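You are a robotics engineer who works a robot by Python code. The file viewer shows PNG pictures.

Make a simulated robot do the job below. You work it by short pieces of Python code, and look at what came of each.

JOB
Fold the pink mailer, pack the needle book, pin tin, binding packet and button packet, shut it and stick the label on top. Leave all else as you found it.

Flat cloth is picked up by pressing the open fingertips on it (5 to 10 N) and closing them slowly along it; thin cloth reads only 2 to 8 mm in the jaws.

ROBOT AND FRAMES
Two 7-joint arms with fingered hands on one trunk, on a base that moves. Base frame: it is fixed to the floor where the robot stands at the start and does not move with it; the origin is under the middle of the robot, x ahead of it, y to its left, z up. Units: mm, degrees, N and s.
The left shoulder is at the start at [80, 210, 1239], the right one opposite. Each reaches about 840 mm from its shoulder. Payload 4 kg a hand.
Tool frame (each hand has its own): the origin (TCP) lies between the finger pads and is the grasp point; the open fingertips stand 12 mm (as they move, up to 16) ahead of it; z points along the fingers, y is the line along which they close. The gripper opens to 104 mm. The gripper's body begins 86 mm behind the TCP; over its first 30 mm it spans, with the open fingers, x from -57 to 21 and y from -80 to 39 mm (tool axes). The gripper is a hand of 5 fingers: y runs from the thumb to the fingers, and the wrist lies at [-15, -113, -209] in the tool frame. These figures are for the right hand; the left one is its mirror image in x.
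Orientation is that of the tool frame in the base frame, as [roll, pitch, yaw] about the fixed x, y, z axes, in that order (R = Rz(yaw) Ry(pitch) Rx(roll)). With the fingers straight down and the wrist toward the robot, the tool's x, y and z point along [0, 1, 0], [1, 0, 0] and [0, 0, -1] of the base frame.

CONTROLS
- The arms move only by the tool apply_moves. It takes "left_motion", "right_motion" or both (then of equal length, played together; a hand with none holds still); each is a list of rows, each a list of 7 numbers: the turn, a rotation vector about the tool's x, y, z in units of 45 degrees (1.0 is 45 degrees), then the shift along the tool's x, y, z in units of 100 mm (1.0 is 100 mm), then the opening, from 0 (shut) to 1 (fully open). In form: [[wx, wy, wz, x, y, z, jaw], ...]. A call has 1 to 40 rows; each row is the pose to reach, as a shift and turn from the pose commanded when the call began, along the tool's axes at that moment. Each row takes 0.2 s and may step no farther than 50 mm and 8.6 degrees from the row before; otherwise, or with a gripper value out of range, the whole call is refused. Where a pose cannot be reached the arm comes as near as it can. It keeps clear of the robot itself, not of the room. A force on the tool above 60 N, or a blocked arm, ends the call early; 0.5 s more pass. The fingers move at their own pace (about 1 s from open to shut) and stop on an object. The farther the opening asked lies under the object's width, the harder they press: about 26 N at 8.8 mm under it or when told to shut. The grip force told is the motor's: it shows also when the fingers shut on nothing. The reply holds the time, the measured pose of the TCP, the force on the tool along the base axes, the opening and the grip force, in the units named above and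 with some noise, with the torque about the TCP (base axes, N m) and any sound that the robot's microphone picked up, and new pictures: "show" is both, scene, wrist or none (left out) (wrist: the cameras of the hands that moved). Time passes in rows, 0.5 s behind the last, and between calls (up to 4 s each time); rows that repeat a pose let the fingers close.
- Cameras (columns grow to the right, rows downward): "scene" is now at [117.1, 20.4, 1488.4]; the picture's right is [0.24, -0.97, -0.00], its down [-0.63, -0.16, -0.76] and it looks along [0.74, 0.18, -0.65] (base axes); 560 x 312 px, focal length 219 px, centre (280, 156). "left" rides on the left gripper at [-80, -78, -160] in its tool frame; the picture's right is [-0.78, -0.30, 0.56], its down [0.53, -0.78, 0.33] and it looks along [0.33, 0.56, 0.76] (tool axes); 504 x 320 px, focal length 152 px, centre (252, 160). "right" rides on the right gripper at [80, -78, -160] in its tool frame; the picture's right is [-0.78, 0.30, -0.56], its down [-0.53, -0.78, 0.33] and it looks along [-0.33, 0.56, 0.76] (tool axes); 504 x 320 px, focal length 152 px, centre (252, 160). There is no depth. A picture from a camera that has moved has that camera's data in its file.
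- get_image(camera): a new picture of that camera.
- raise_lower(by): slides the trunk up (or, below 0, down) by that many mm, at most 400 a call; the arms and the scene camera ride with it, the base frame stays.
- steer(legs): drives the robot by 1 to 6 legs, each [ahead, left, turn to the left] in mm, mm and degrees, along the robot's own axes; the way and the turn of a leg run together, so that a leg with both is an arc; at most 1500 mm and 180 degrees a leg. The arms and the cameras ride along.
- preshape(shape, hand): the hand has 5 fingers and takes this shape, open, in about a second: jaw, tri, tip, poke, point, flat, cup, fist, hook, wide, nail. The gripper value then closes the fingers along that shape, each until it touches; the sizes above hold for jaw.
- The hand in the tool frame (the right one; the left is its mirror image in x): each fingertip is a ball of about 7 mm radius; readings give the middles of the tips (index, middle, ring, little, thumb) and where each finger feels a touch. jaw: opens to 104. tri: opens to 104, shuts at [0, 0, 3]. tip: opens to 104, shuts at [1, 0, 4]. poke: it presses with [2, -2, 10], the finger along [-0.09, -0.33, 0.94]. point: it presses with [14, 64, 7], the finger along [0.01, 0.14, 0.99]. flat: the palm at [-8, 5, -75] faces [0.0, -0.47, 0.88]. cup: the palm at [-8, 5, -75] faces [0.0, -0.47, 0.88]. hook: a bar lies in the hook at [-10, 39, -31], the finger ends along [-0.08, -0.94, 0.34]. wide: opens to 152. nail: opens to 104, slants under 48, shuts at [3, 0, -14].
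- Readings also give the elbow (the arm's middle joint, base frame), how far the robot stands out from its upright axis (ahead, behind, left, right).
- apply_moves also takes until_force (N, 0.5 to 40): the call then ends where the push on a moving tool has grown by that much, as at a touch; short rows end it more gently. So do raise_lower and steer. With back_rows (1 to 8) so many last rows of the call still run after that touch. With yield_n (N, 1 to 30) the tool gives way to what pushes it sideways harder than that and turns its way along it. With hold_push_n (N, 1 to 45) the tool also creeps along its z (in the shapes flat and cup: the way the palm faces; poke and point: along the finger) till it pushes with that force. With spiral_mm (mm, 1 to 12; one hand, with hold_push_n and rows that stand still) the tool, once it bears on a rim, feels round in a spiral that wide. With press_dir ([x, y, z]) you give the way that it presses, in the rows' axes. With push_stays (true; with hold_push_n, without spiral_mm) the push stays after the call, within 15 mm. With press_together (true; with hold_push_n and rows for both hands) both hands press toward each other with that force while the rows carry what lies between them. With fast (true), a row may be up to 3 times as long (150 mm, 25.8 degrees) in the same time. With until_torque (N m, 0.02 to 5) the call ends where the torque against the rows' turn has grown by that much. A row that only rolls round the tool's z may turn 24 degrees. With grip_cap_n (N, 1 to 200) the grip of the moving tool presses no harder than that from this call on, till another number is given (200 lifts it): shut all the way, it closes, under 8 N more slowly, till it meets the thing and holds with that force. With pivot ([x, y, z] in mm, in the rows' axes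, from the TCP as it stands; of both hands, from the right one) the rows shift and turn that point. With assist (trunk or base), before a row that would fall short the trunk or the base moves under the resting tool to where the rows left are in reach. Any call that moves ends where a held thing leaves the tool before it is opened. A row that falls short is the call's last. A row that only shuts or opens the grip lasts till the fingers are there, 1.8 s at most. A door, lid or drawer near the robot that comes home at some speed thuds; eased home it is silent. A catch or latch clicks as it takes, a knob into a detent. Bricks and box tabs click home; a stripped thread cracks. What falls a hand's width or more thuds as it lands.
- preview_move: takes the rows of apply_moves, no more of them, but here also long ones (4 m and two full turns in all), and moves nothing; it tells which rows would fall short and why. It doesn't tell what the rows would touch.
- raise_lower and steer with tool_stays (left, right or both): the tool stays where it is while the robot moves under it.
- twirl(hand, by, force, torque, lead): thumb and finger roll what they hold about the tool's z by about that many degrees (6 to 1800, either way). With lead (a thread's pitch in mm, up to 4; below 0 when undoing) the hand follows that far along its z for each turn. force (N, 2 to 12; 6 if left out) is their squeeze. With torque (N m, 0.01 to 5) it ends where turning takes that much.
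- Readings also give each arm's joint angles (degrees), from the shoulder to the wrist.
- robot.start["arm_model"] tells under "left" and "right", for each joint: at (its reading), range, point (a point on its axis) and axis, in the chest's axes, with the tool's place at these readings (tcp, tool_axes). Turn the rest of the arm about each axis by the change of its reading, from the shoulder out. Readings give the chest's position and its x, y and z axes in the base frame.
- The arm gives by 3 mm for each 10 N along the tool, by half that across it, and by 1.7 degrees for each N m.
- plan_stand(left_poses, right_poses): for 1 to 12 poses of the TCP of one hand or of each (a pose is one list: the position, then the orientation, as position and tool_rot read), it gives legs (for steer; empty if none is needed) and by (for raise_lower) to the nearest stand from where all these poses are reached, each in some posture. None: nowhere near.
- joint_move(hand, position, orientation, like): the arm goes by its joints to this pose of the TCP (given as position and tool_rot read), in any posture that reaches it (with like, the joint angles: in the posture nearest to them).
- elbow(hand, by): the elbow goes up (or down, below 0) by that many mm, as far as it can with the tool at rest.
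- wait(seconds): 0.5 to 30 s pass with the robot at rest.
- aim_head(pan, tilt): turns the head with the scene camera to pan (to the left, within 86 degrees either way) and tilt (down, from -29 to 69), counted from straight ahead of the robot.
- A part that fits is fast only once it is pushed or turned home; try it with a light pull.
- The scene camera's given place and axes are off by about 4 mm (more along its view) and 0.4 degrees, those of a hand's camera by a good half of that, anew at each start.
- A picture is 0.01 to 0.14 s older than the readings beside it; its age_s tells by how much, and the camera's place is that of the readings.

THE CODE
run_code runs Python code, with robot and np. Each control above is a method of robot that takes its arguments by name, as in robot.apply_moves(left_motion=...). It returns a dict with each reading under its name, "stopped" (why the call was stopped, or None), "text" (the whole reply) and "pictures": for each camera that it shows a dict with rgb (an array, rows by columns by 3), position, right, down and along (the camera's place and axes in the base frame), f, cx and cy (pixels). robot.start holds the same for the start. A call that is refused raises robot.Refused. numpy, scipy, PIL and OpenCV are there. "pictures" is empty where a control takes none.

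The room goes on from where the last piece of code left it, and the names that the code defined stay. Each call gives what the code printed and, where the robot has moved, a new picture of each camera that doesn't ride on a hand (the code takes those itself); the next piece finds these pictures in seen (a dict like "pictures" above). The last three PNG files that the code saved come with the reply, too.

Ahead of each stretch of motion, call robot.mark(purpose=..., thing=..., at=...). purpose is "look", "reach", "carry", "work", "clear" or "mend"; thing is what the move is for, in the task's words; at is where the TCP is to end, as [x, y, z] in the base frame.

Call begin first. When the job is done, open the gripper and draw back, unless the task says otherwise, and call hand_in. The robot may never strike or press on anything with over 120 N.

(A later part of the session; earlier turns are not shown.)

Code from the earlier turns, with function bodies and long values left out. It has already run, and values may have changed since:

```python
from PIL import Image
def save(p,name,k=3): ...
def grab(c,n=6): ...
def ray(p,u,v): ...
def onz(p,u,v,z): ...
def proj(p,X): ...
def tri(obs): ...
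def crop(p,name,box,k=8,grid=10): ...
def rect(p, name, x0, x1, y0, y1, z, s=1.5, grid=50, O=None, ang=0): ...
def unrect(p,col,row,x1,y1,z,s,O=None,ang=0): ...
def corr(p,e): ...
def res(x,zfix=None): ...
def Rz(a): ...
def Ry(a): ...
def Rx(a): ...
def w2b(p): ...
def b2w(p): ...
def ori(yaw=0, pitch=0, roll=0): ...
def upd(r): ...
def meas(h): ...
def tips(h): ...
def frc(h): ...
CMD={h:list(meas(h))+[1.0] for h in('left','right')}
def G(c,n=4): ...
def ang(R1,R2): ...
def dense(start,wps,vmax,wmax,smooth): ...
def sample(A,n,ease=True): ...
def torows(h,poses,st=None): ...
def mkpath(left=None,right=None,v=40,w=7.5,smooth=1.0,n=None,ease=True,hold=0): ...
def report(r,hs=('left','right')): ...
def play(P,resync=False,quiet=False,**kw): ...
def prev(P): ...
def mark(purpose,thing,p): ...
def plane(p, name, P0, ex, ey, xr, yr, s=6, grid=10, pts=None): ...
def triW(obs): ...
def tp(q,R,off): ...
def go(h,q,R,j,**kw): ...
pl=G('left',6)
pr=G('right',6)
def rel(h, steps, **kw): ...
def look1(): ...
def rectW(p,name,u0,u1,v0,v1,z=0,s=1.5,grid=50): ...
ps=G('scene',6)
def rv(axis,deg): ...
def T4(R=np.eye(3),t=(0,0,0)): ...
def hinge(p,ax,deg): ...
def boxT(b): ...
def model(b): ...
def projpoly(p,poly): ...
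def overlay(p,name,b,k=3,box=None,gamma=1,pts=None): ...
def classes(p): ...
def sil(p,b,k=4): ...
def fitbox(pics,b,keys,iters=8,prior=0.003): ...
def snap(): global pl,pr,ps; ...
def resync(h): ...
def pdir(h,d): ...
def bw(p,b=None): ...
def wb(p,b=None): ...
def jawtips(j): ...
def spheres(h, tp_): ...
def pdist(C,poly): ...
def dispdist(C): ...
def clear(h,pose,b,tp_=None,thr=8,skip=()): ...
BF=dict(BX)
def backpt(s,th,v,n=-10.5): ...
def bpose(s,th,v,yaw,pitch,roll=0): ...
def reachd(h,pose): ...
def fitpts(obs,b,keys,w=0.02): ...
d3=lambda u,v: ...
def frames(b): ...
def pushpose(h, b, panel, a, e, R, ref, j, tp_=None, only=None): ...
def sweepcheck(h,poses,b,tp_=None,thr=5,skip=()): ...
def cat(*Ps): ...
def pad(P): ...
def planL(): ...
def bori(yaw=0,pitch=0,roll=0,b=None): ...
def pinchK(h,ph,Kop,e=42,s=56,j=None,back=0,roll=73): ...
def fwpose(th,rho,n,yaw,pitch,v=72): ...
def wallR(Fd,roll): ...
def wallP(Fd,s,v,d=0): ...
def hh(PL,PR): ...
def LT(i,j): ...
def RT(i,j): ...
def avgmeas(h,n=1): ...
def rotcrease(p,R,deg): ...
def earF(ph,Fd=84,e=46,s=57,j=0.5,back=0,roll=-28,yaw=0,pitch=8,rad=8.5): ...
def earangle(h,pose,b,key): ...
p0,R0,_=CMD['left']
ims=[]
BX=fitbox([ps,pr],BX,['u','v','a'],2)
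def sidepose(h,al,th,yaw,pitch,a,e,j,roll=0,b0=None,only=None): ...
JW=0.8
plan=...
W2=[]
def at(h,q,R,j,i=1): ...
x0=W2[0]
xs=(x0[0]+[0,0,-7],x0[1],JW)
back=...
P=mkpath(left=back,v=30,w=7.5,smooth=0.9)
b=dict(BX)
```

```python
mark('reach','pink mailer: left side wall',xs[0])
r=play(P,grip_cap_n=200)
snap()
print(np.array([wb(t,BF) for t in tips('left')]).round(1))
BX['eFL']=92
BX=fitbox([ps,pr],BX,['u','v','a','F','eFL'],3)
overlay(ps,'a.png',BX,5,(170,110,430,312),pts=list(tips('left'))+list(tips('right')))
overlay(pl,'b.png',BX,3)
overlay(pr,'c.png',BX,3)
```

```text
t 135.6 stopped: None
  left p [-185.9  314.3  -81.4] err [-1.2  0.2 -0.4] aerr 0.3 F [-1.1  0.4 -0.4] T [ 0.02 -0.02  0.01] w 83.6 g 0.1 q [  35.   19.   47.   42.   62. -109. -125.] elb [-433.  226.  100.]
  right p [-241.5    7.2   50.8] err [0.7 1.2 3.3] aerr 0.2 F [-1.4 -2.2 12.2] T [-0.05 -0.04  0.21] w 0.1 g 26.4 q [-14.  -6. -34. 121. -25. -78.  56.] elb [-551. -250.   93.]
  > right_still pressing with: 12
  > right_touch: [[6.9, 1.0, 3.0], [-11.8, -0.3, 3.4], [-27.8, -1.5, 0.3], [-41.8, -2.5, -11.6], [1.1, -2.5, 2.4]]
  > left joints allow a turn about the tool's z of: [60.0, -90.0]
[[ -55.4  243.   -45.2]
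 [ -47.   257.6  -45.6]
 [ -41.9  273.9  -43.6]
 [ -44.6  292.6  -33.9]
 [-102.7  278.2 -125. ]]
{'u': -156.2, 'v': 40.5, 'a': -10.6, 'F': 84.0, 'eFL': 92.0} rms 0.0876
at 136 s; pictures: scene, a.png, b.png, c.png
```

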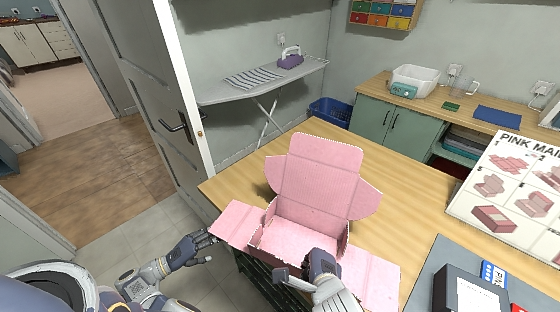

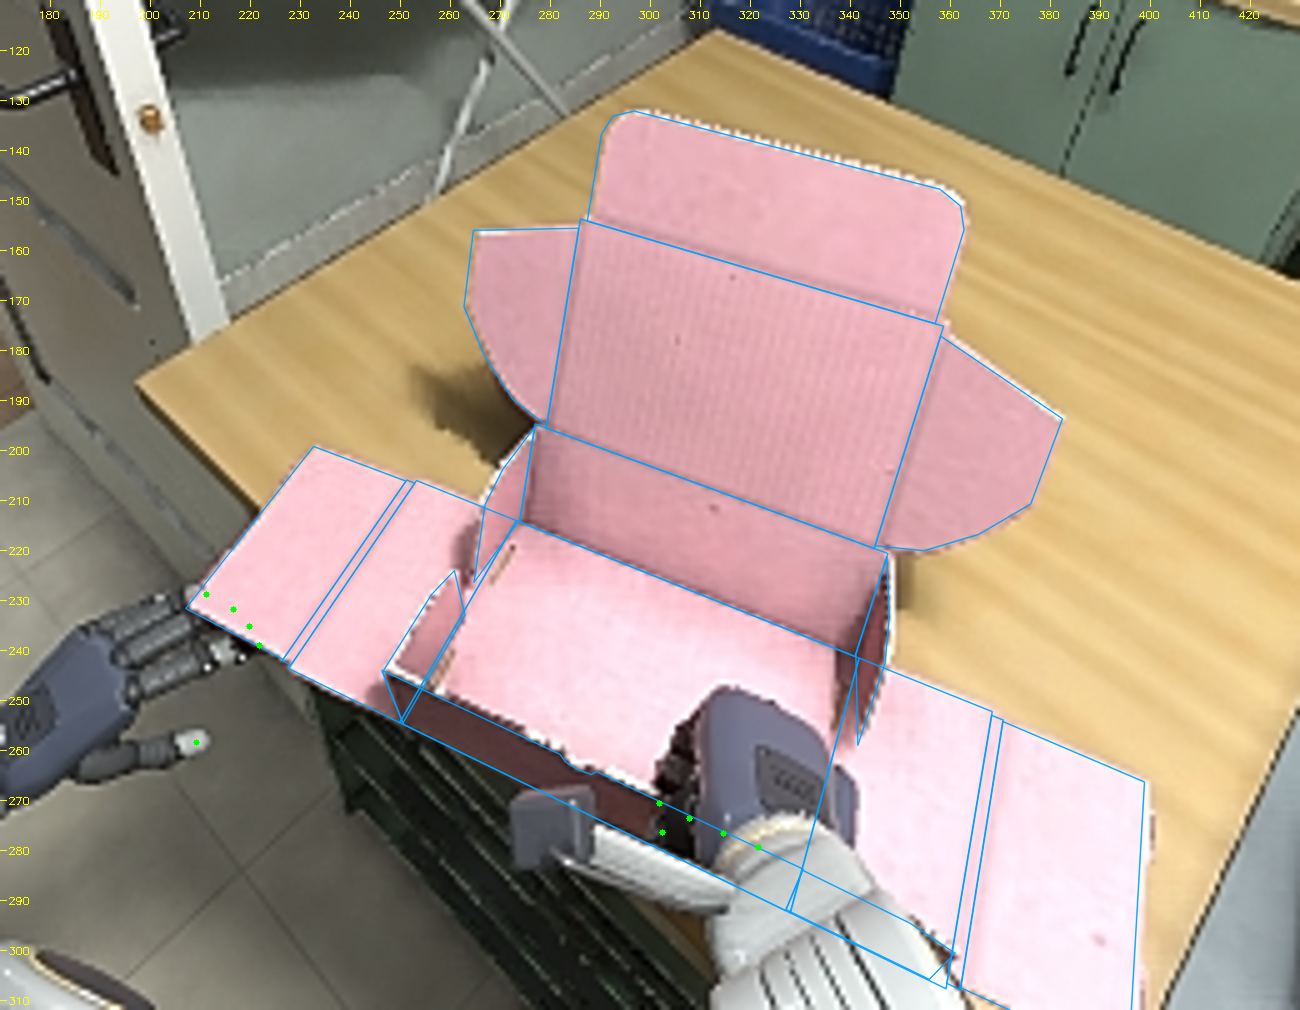

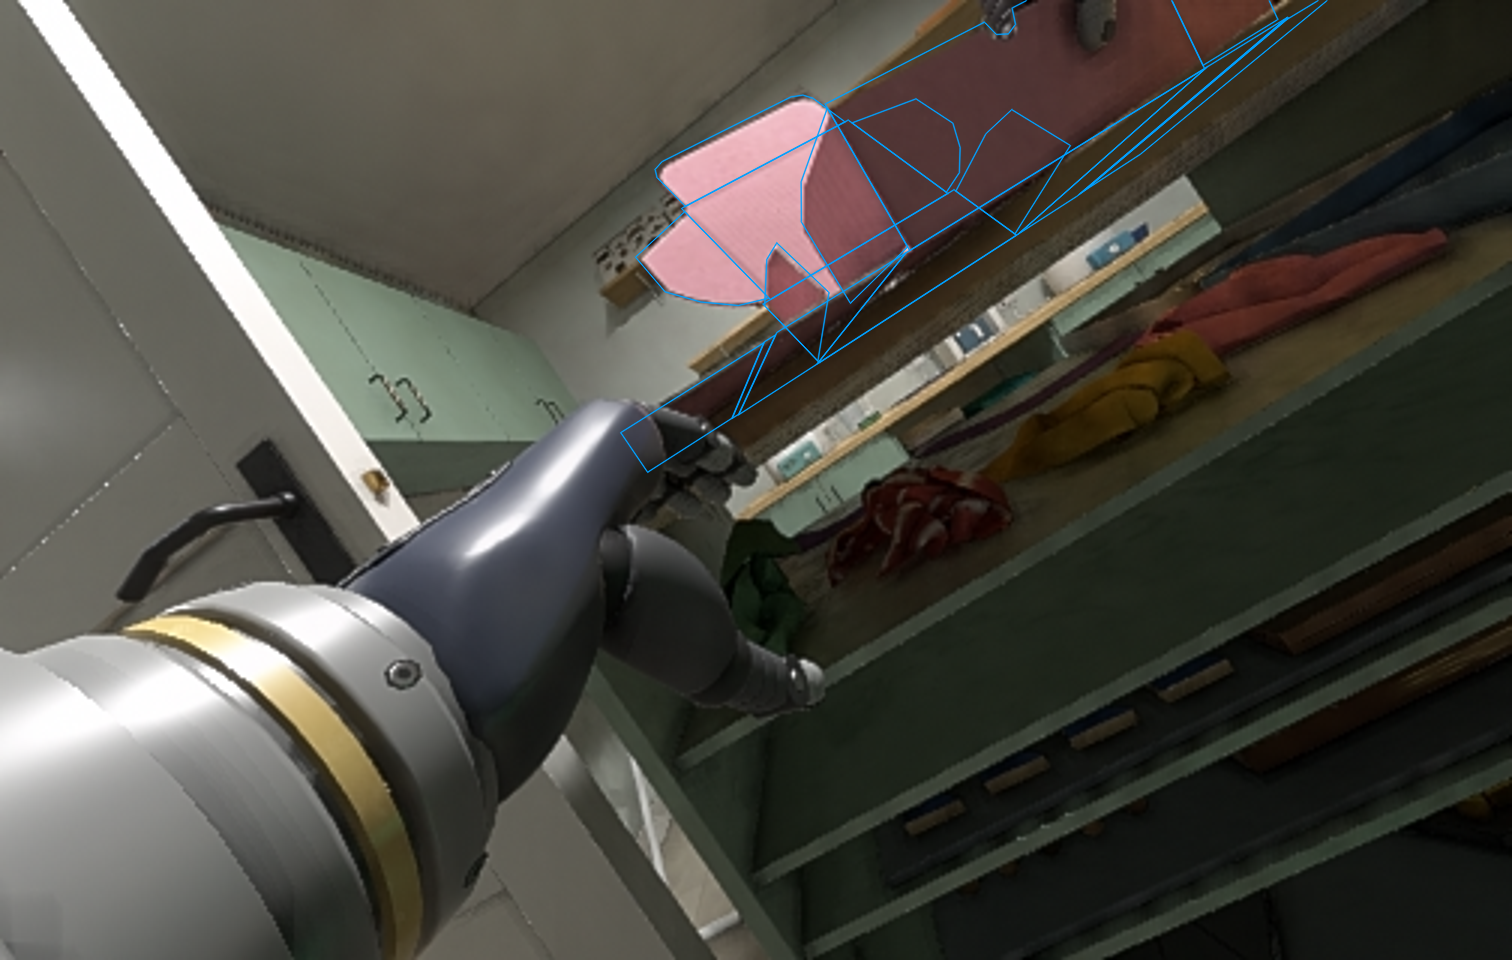

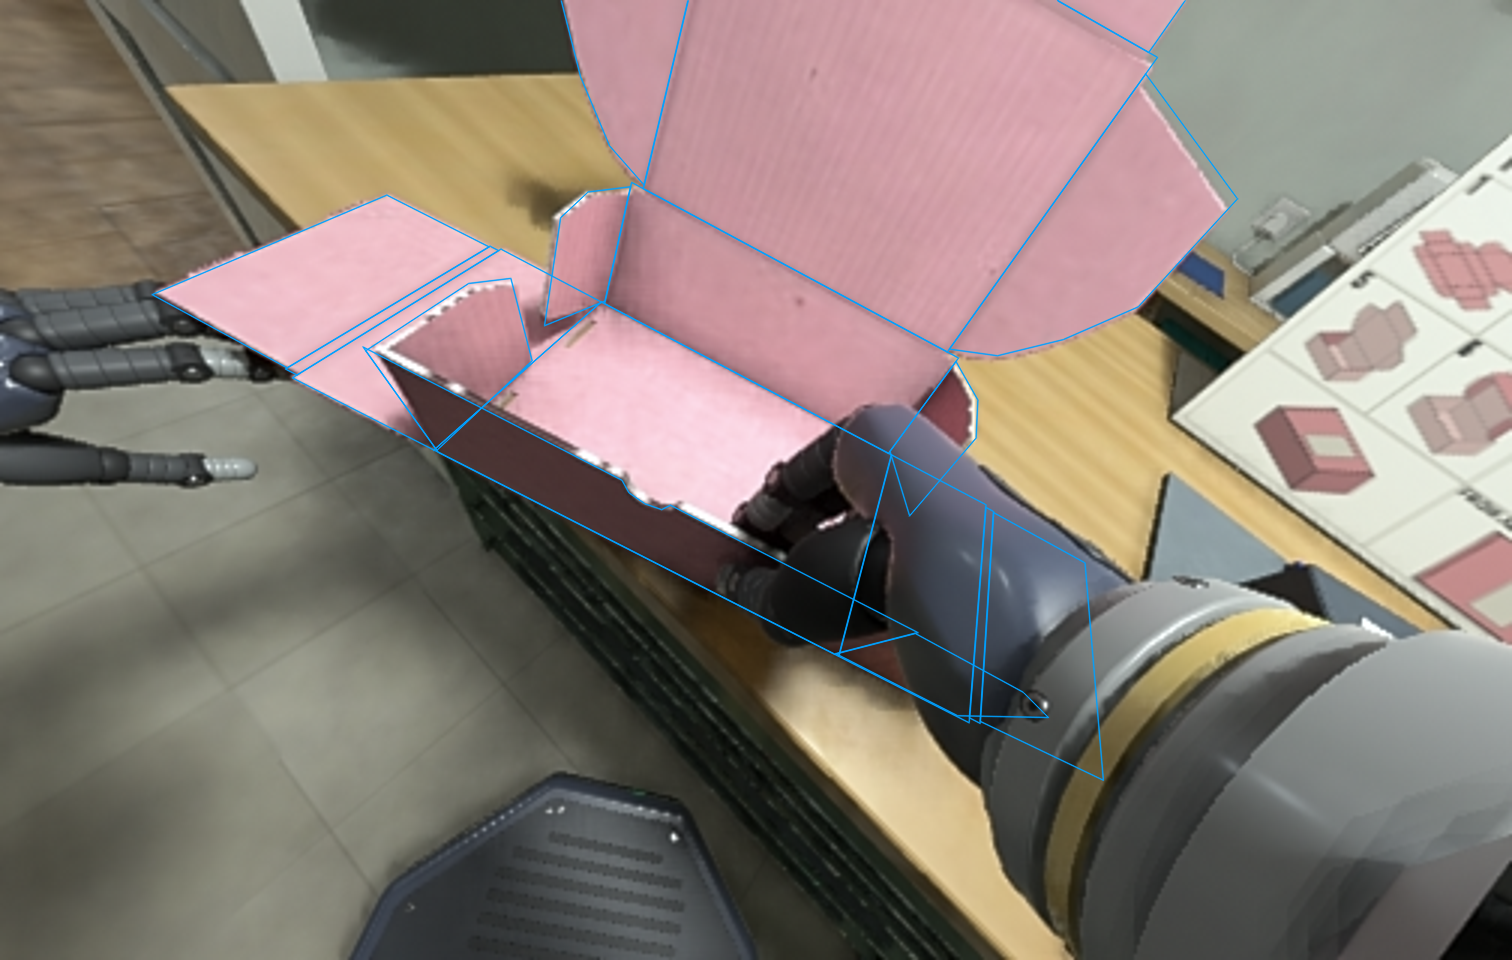

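```python
BF.update(u=BX['u'],v=BX['v'],a=BX['a'])
W2=[sidepose('left',*q,JW)[0] for q in plan]
Pall=mkpath(left=W2[1:],v=26,w=7,smooth=0.8); r=prev(Pall)
if 'every row is in reach' in r['text']:
    P=mkpath(left=W2[1:8],v=26,w=7,smooth=0.8)
    mark('work','pink mailer: left side wall',W2[7][0])
    r=play(P)
    snap()
    BX.update(oL=91,sL=22,iL=22)
    BX=fitbox([ps,pr],BX,['u','v','a','oL','sL'],4)
    overlay(ps,'a.png',BX,5,(170,110,430,312),pts=list(tips('left'))+list(tips('right')))
    overlay(pl,'b.png',BX,3)
    overlay(pr,'c.png',BX,3)
```

```text
18 rows: every row is in reach
left fingertips at the last pose, as now bent (base frame): [[567.0, 448.0, 894.0], [581.0, 457.0, 894.0], [595.0, 466.0, 898.0], [609.0, 473.0, 913.0], [520.0, 534.0, 895.0]]
t 138.9 stopped: None
  left p [-144.2  165.1  106.6] err [-0.1  1.   2.6] aerr 0.5 F [0.  1.2 0.5] T [-0.11  0.03 -0.01] w 82.2 g 0.0 q [  50.   46.  -53.   65.  108. -105.  -89.] elb [-392.  362.  171.]
  right p [-241.4    7.4   50.8] err [0.9 1.3 3.3] aerr 0.2 F [-1.  -2.4 12.3] T [-0.03 -0.05  0.17] w 0.1 g 26.0 q [-14.  -6. -34. 121. -25. -79.  56.] elb [-547. -249.   93.]
  > left_touch: [[-10.7, 53.9, 10.7], [7.6, 48.2, 12.3], -, -, -]
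  > right_still pressing with: 12
  > right_touch: [[7.1, 1.1, 2.6], [-11.3, 0.6, 4.5], [-28.0, -1.2, -0.3], [-41.7, -3.7, -11.5], [0.0, -2.3, 2.4]]
  > left joints allow a turn about the tool's z of: [90.0, -250.0]
{'u': -154.4, 'v': 39.5, 'a': -10.9, 'oL': 91.3, 'sL': 22.0} rms 0.0860
at 139 s; pictures: scene, a.png, b.png, c.png
```

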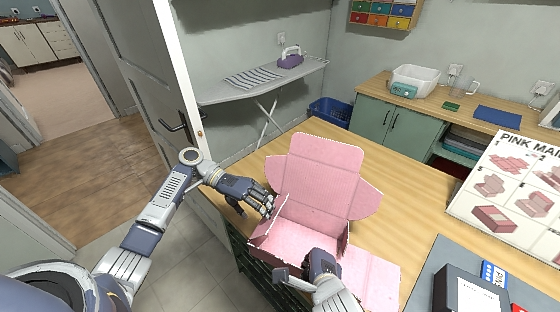

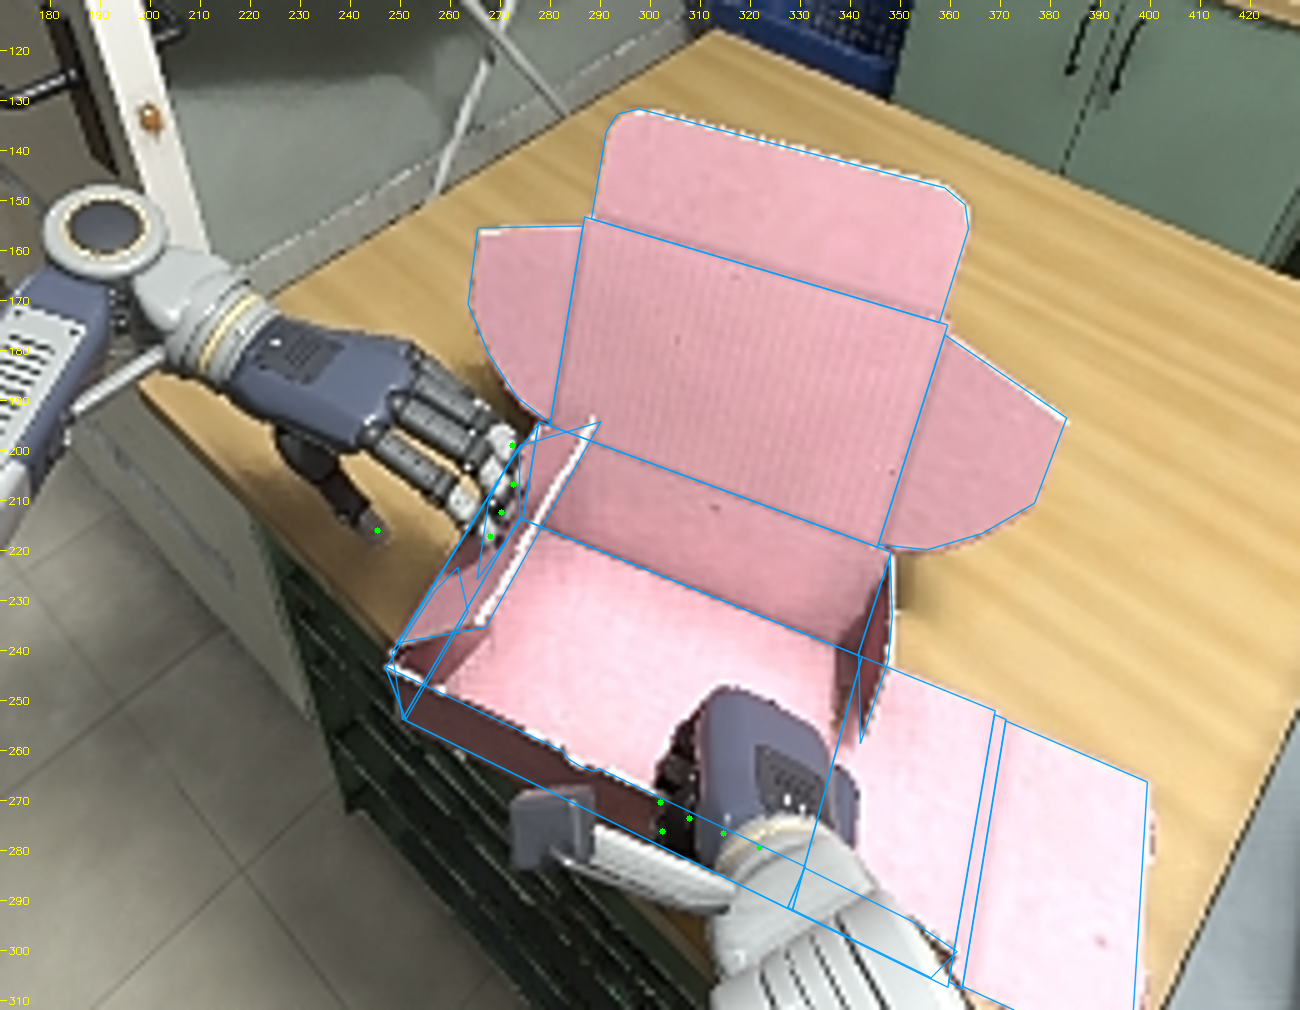

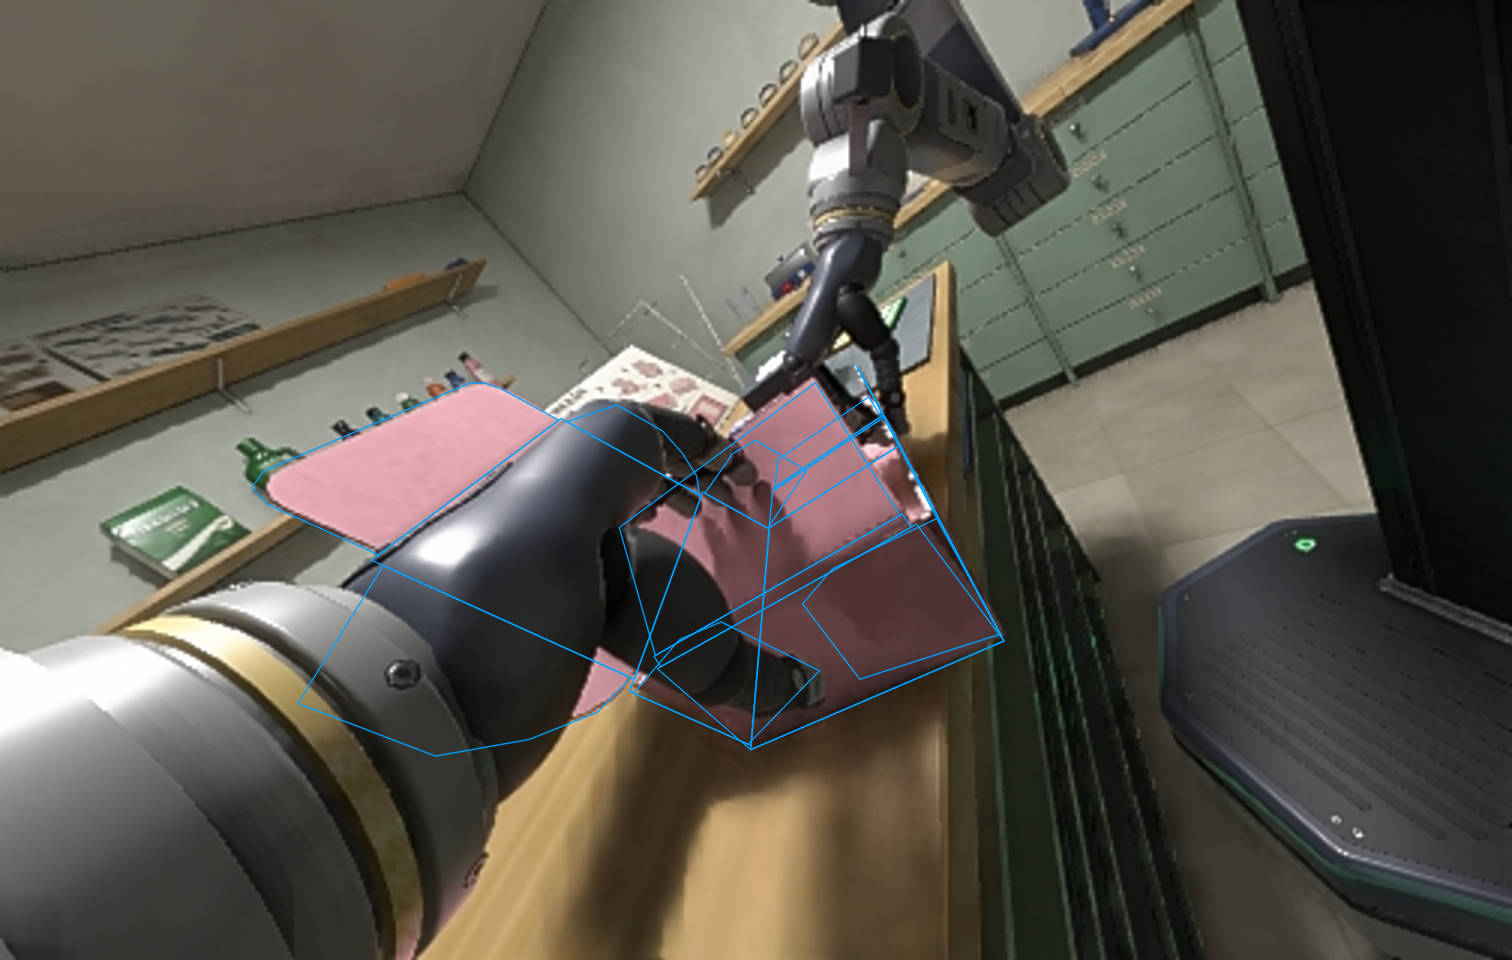

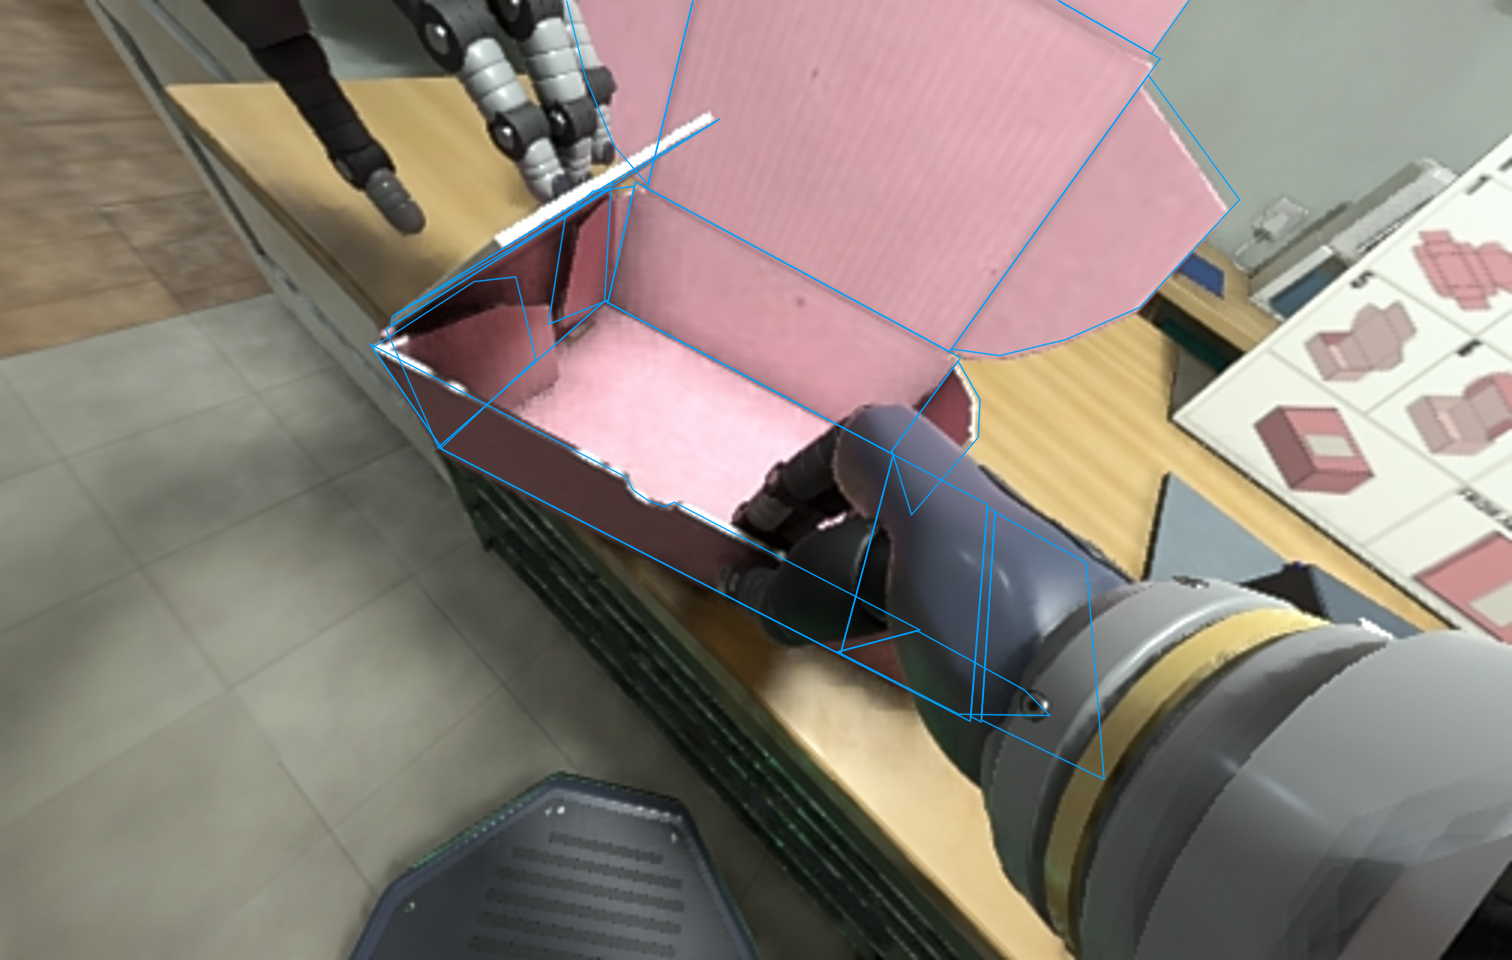

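```python
BF.update(u=-155,v=39.8,a=-10.8); BX.update(u=-155,v=39.8,a=-10.8)
W2=[sidepose('left',*q,JW)[0] for q in plan]
P=mkpath(left=W2[8:12],v=20,w=6,smooth=0.8,hold=1)
mark('work','pink mailer: left inner wall',W2[11][0])
r=play(P,until_force=14)
snap()
BX.update(oL=90,sL=70,iL=70,eFL=92,eKL=92)
BX=fitbox([ps,pr],BX,['u','v','a','K'],4)
print(np.array([wb(t,BF) for t in tips('left')]).round(1))
overlay(ps,'a.png',BX,5,(170,110,430,312),pts=list(tips('left'))+list(tips('right')))
overlay(pl,'b.png',BX,3)
overlay(pr,'c.png',BX,3)
```

```text
t 141.2 stopped: stopped in row 4 (left hand): the force on the tool changed by as much as was asked; the commanded pose now lies on the row's line, as far along as the tool got
  left p [-144.9  149.    83.5] err [-0.2  0.5  1.7] aerr 0.0 F [-1.4  0.9  5.9] T [-0.31  0.02 -0.02] w 82.4 g 0.0 q [  50.   45.  -57.   72.   98. -100.  -86.] elb [-389.  359.  166.]
  right p [-241.6    7.2   50.7] err [0.6 1.2 3.2] aerr 0.2 F [-0.4 -1.7  9.9] T [-0.02 -0.04  0.15] w 0.1 g 25.9 q [-14.  -6. -34. 121. -25. -79.  56.] elb [-547. -249.   93.]
  > left_touch: [-, [7.9, 50.2, 11.9], -, -, -]
  > right_still pressing with: 12
  > right_touch: [[7.3, 1.0, 3.2], [-12.0, -0.1, 4.0], [-27.2, -0.7, -0.2], [-42.3, -2.9, -12.1], [0.1, -2.0, 1.7]]
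  > left joints allow a turn about the tool's z of: [100.0, -160.0]
  > stopped in row 4 (left hand): the force on the tool changed by as much as was asked; the commanded pose now lies on the row's line, as far along as the tool got
{'u': -153.1, 'v': 37.2, 'a': -10.6, 'K': 73.9} rms 0.0863
[[-16.3  64.2  98. ]
 [  0.8  62.9  98.4]
 [ 16.5  64.6 101.6]
 [ 31.2  69.6 116.1]
 [ -9.4 153.4  59.2]]
at 141 s; pictures: scene, a.png, b.png, c.png
```

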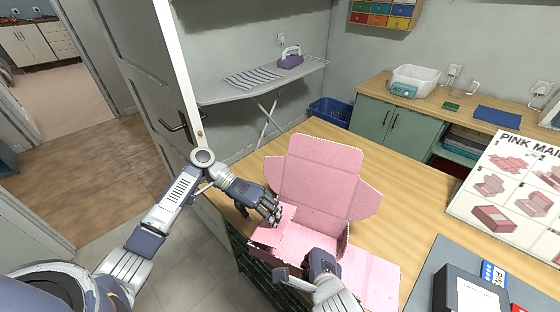

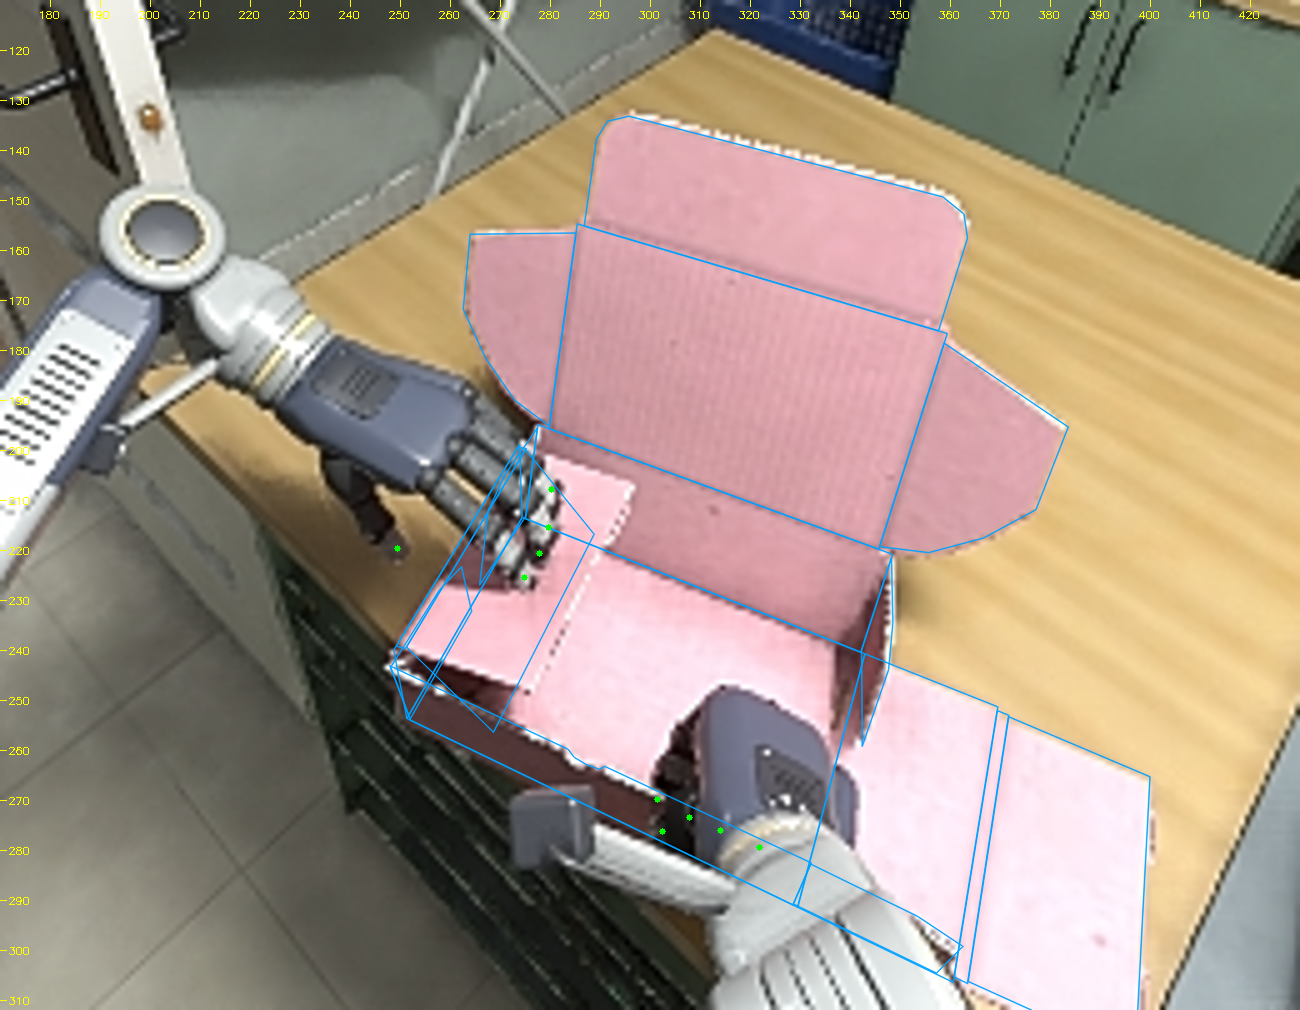

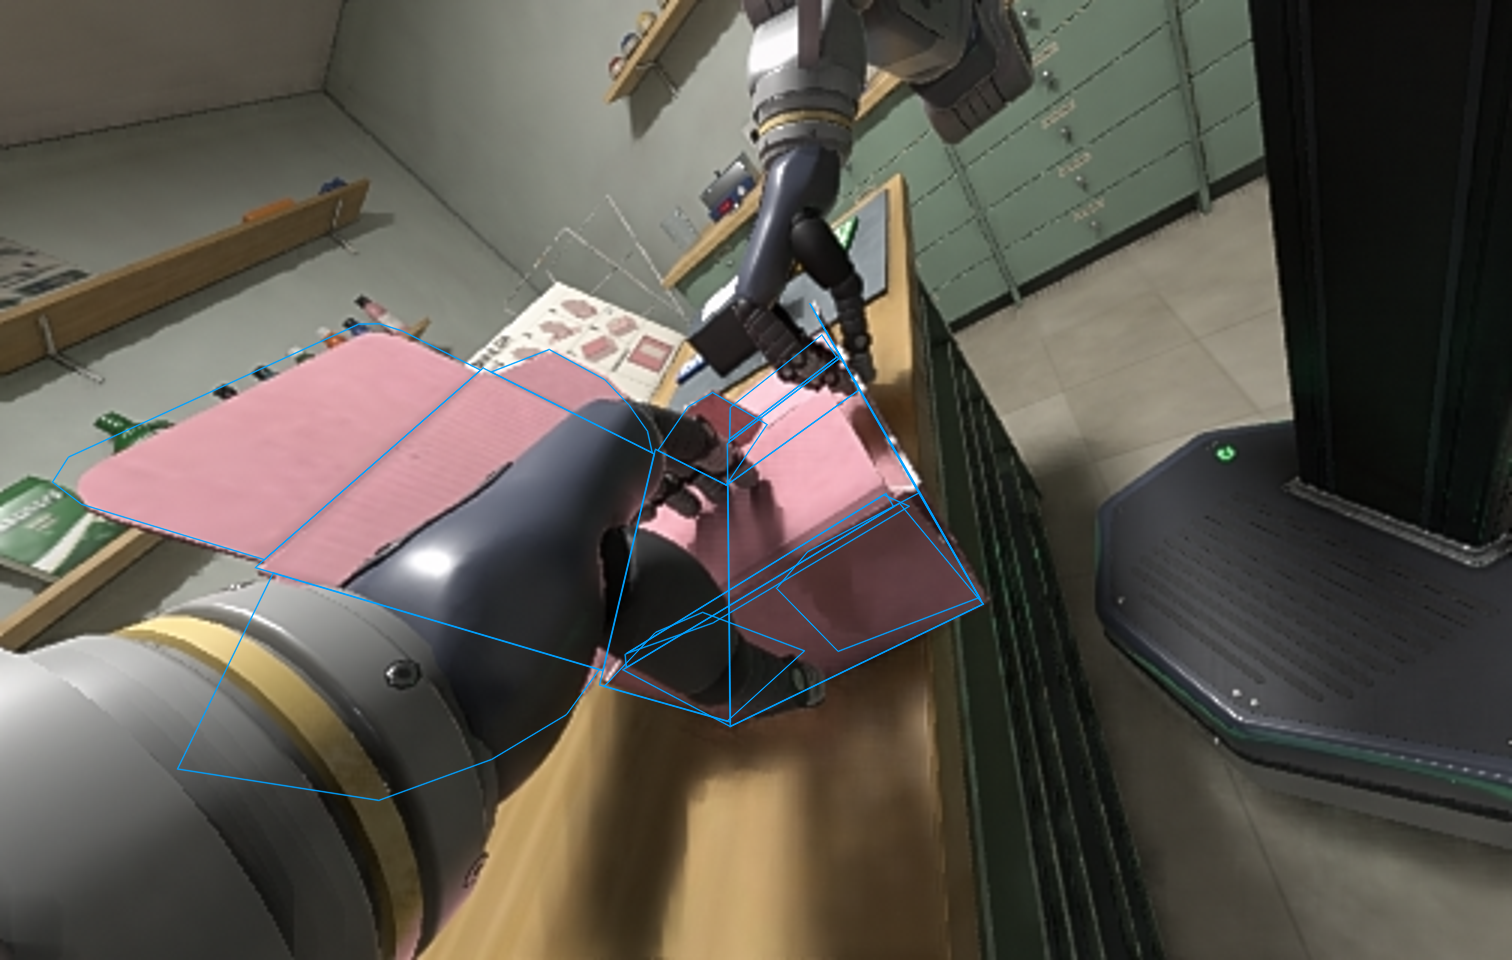

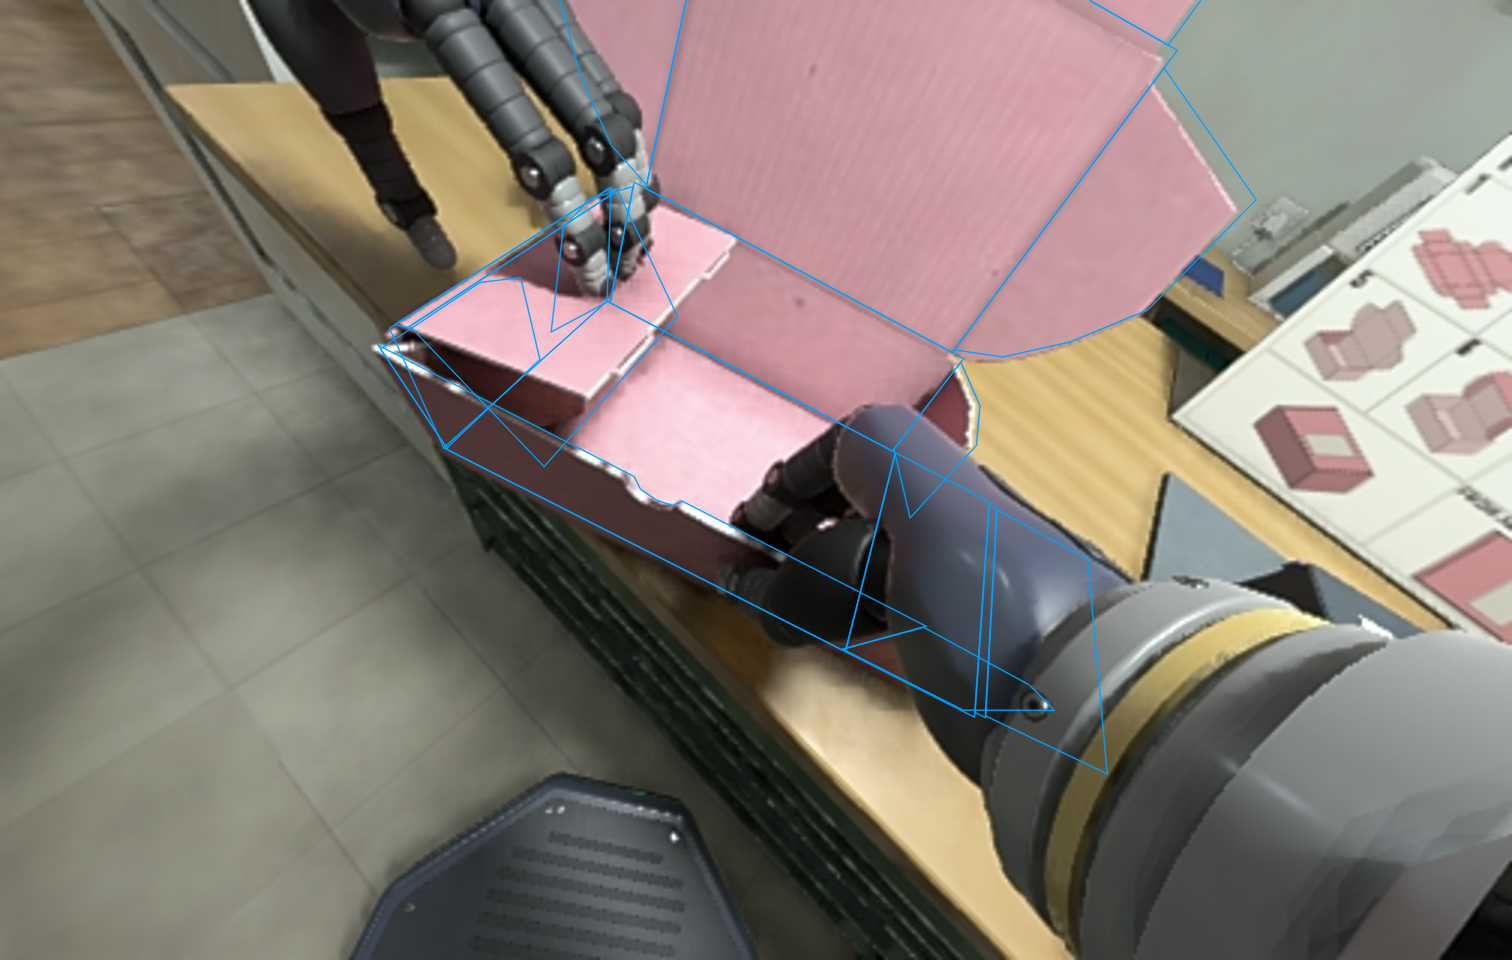

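```python
BX.update(u=-155.5,v=40,a=-10.7,K=70,oL=91,sL=40,iL=40,eFL=100,eKL=100,F=84)
BX=fitbox([ps],BX,['u','v','a','K'],3)
overlay(ps,'a.png',BX,12,(235,185,315,270))
overlay(pr,'b.png',BX,9,(115,50,260,165))
overlay(pl,'c.png',BX,8,(190,115,340,250))
```

```text
{'u': -157.5, 'v': 38.0, 'a': -10.6, 'K': 71.3} rms 0.0766
at 141 s; pictures: a.png, b.png, c.png
```

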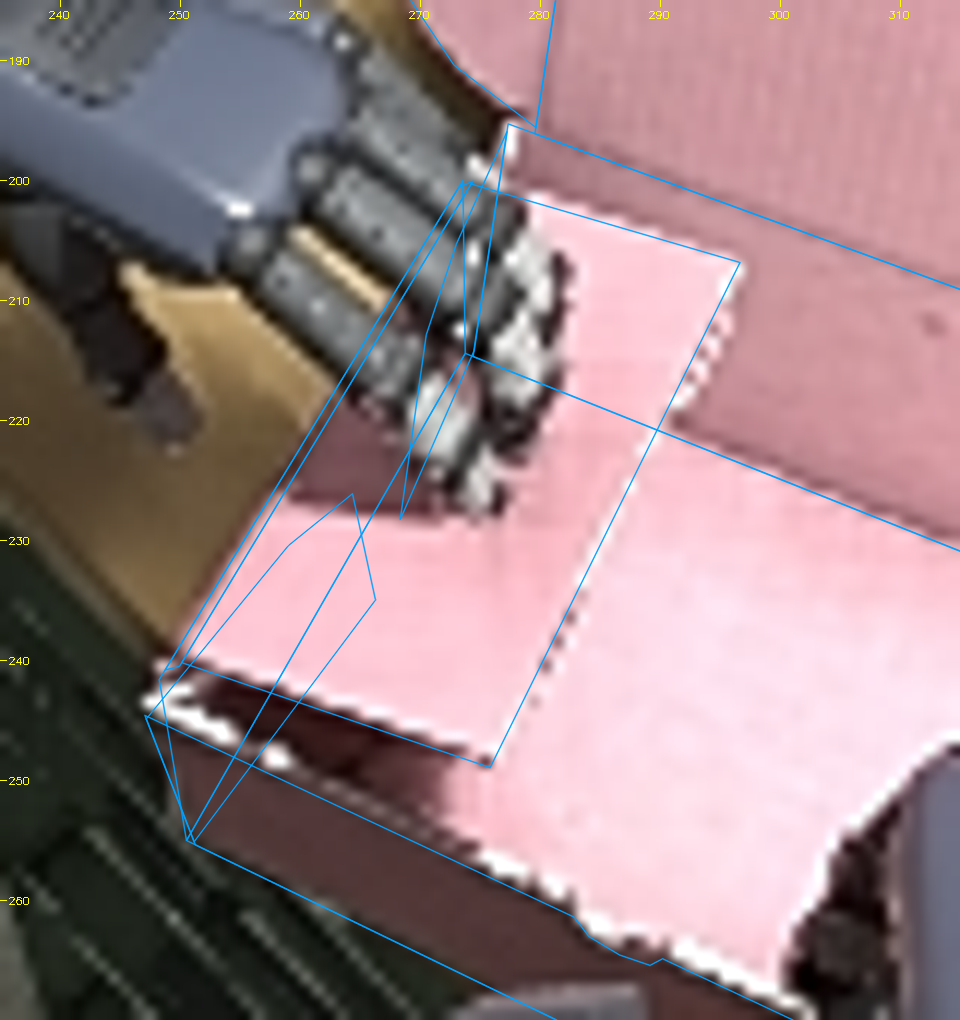

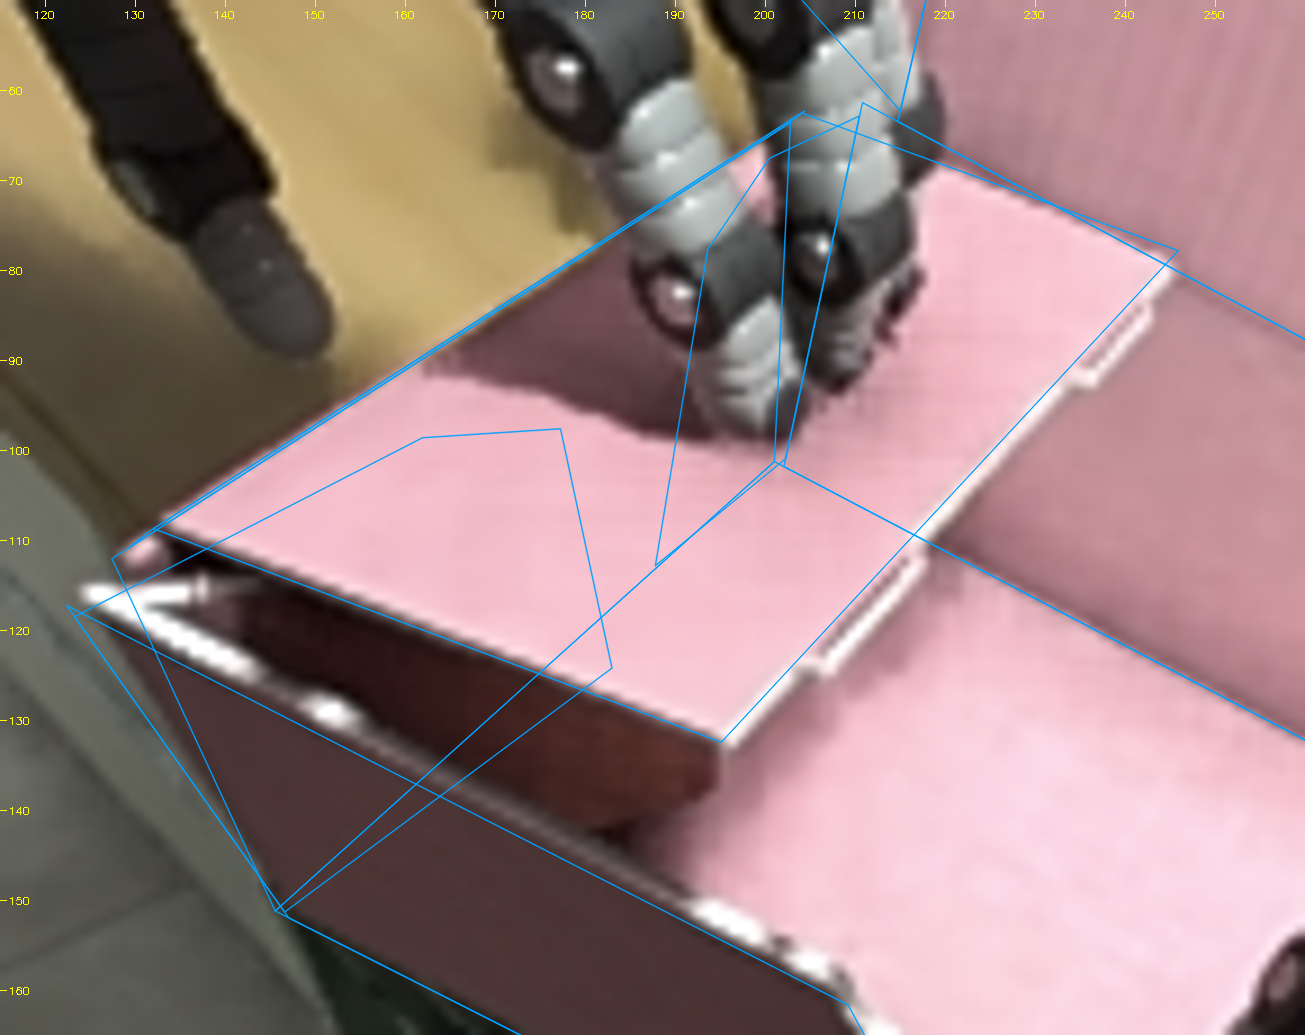

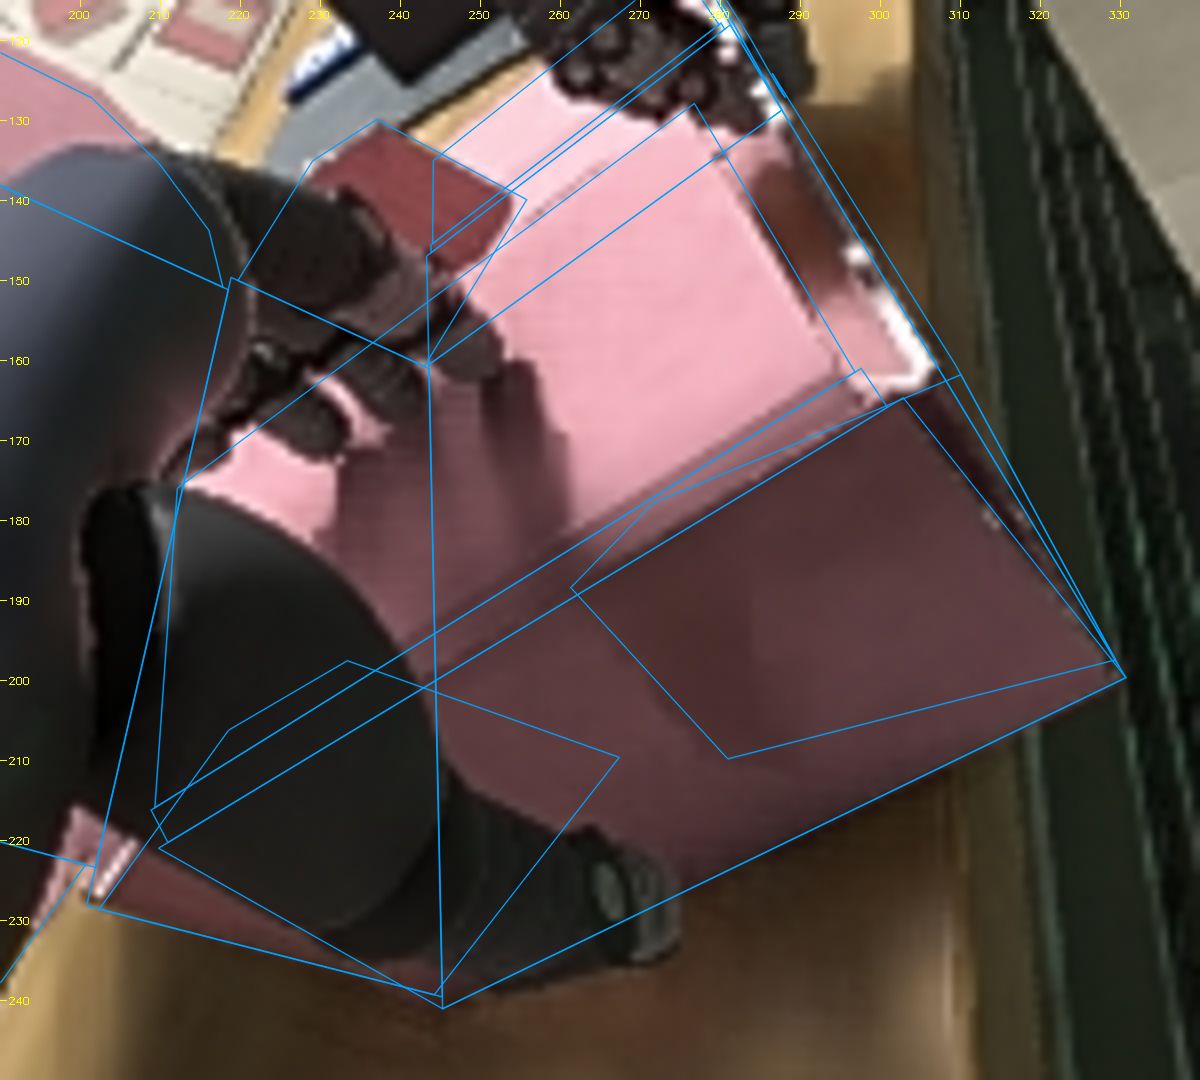

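```python
BX.update(u=-155.8,v=39.5,a=-10.7,K=70.5)
obs=[(pr,'oL',3,(128.5,111.5)),(pr,'iL',0,(132.5,108.3)),(pr,'iL',3,(196,132.5)),(pr,'iL',2,(245.5,80)),(pl,'oL',3,(299.5,166.5)),(pl,'iL',0,(294.5,162)),(pl,'iL',3,(276.5,132)),(ps,'iL',3,(276.3,248.8)),(ps,'iL',2,(297.2,207)),
 (pr,'eFL',4,(194.5,138)),(pl,'oL',0,(330,199)),(pl,'oL',1,(245,240.5)),(pr,'front',1,(145.5,150.5)),(pr,'front',2,(124,116)),(ps,'front',2,(247,243.5))]
b=fitpts(obs,BX,['u','v','a','oL','sL','iL','eFL','F'])
```

```text
{'u': -155.7, 'v': 38.1, 'a': -10.6, 'oL': 91.2, 'sL': 36.0, 'iL': 46.6, 'eFL': 128.0, 'F': 84.5} res [ 0.1 -0.4  0.3 -0.9  0.   1.1  0.3 -0.6  2.  -0.9  0.9  0.5  0.6 -1.8
 -0.2  0.2 -0.4  0.1  0.7 -0.3 -0.4  1.5 -0.5  1.1  2.2  0.5 -0.1 -0.3
  0.4  0.2]
at 141 s; pictures: none, as the robot has not moved
```

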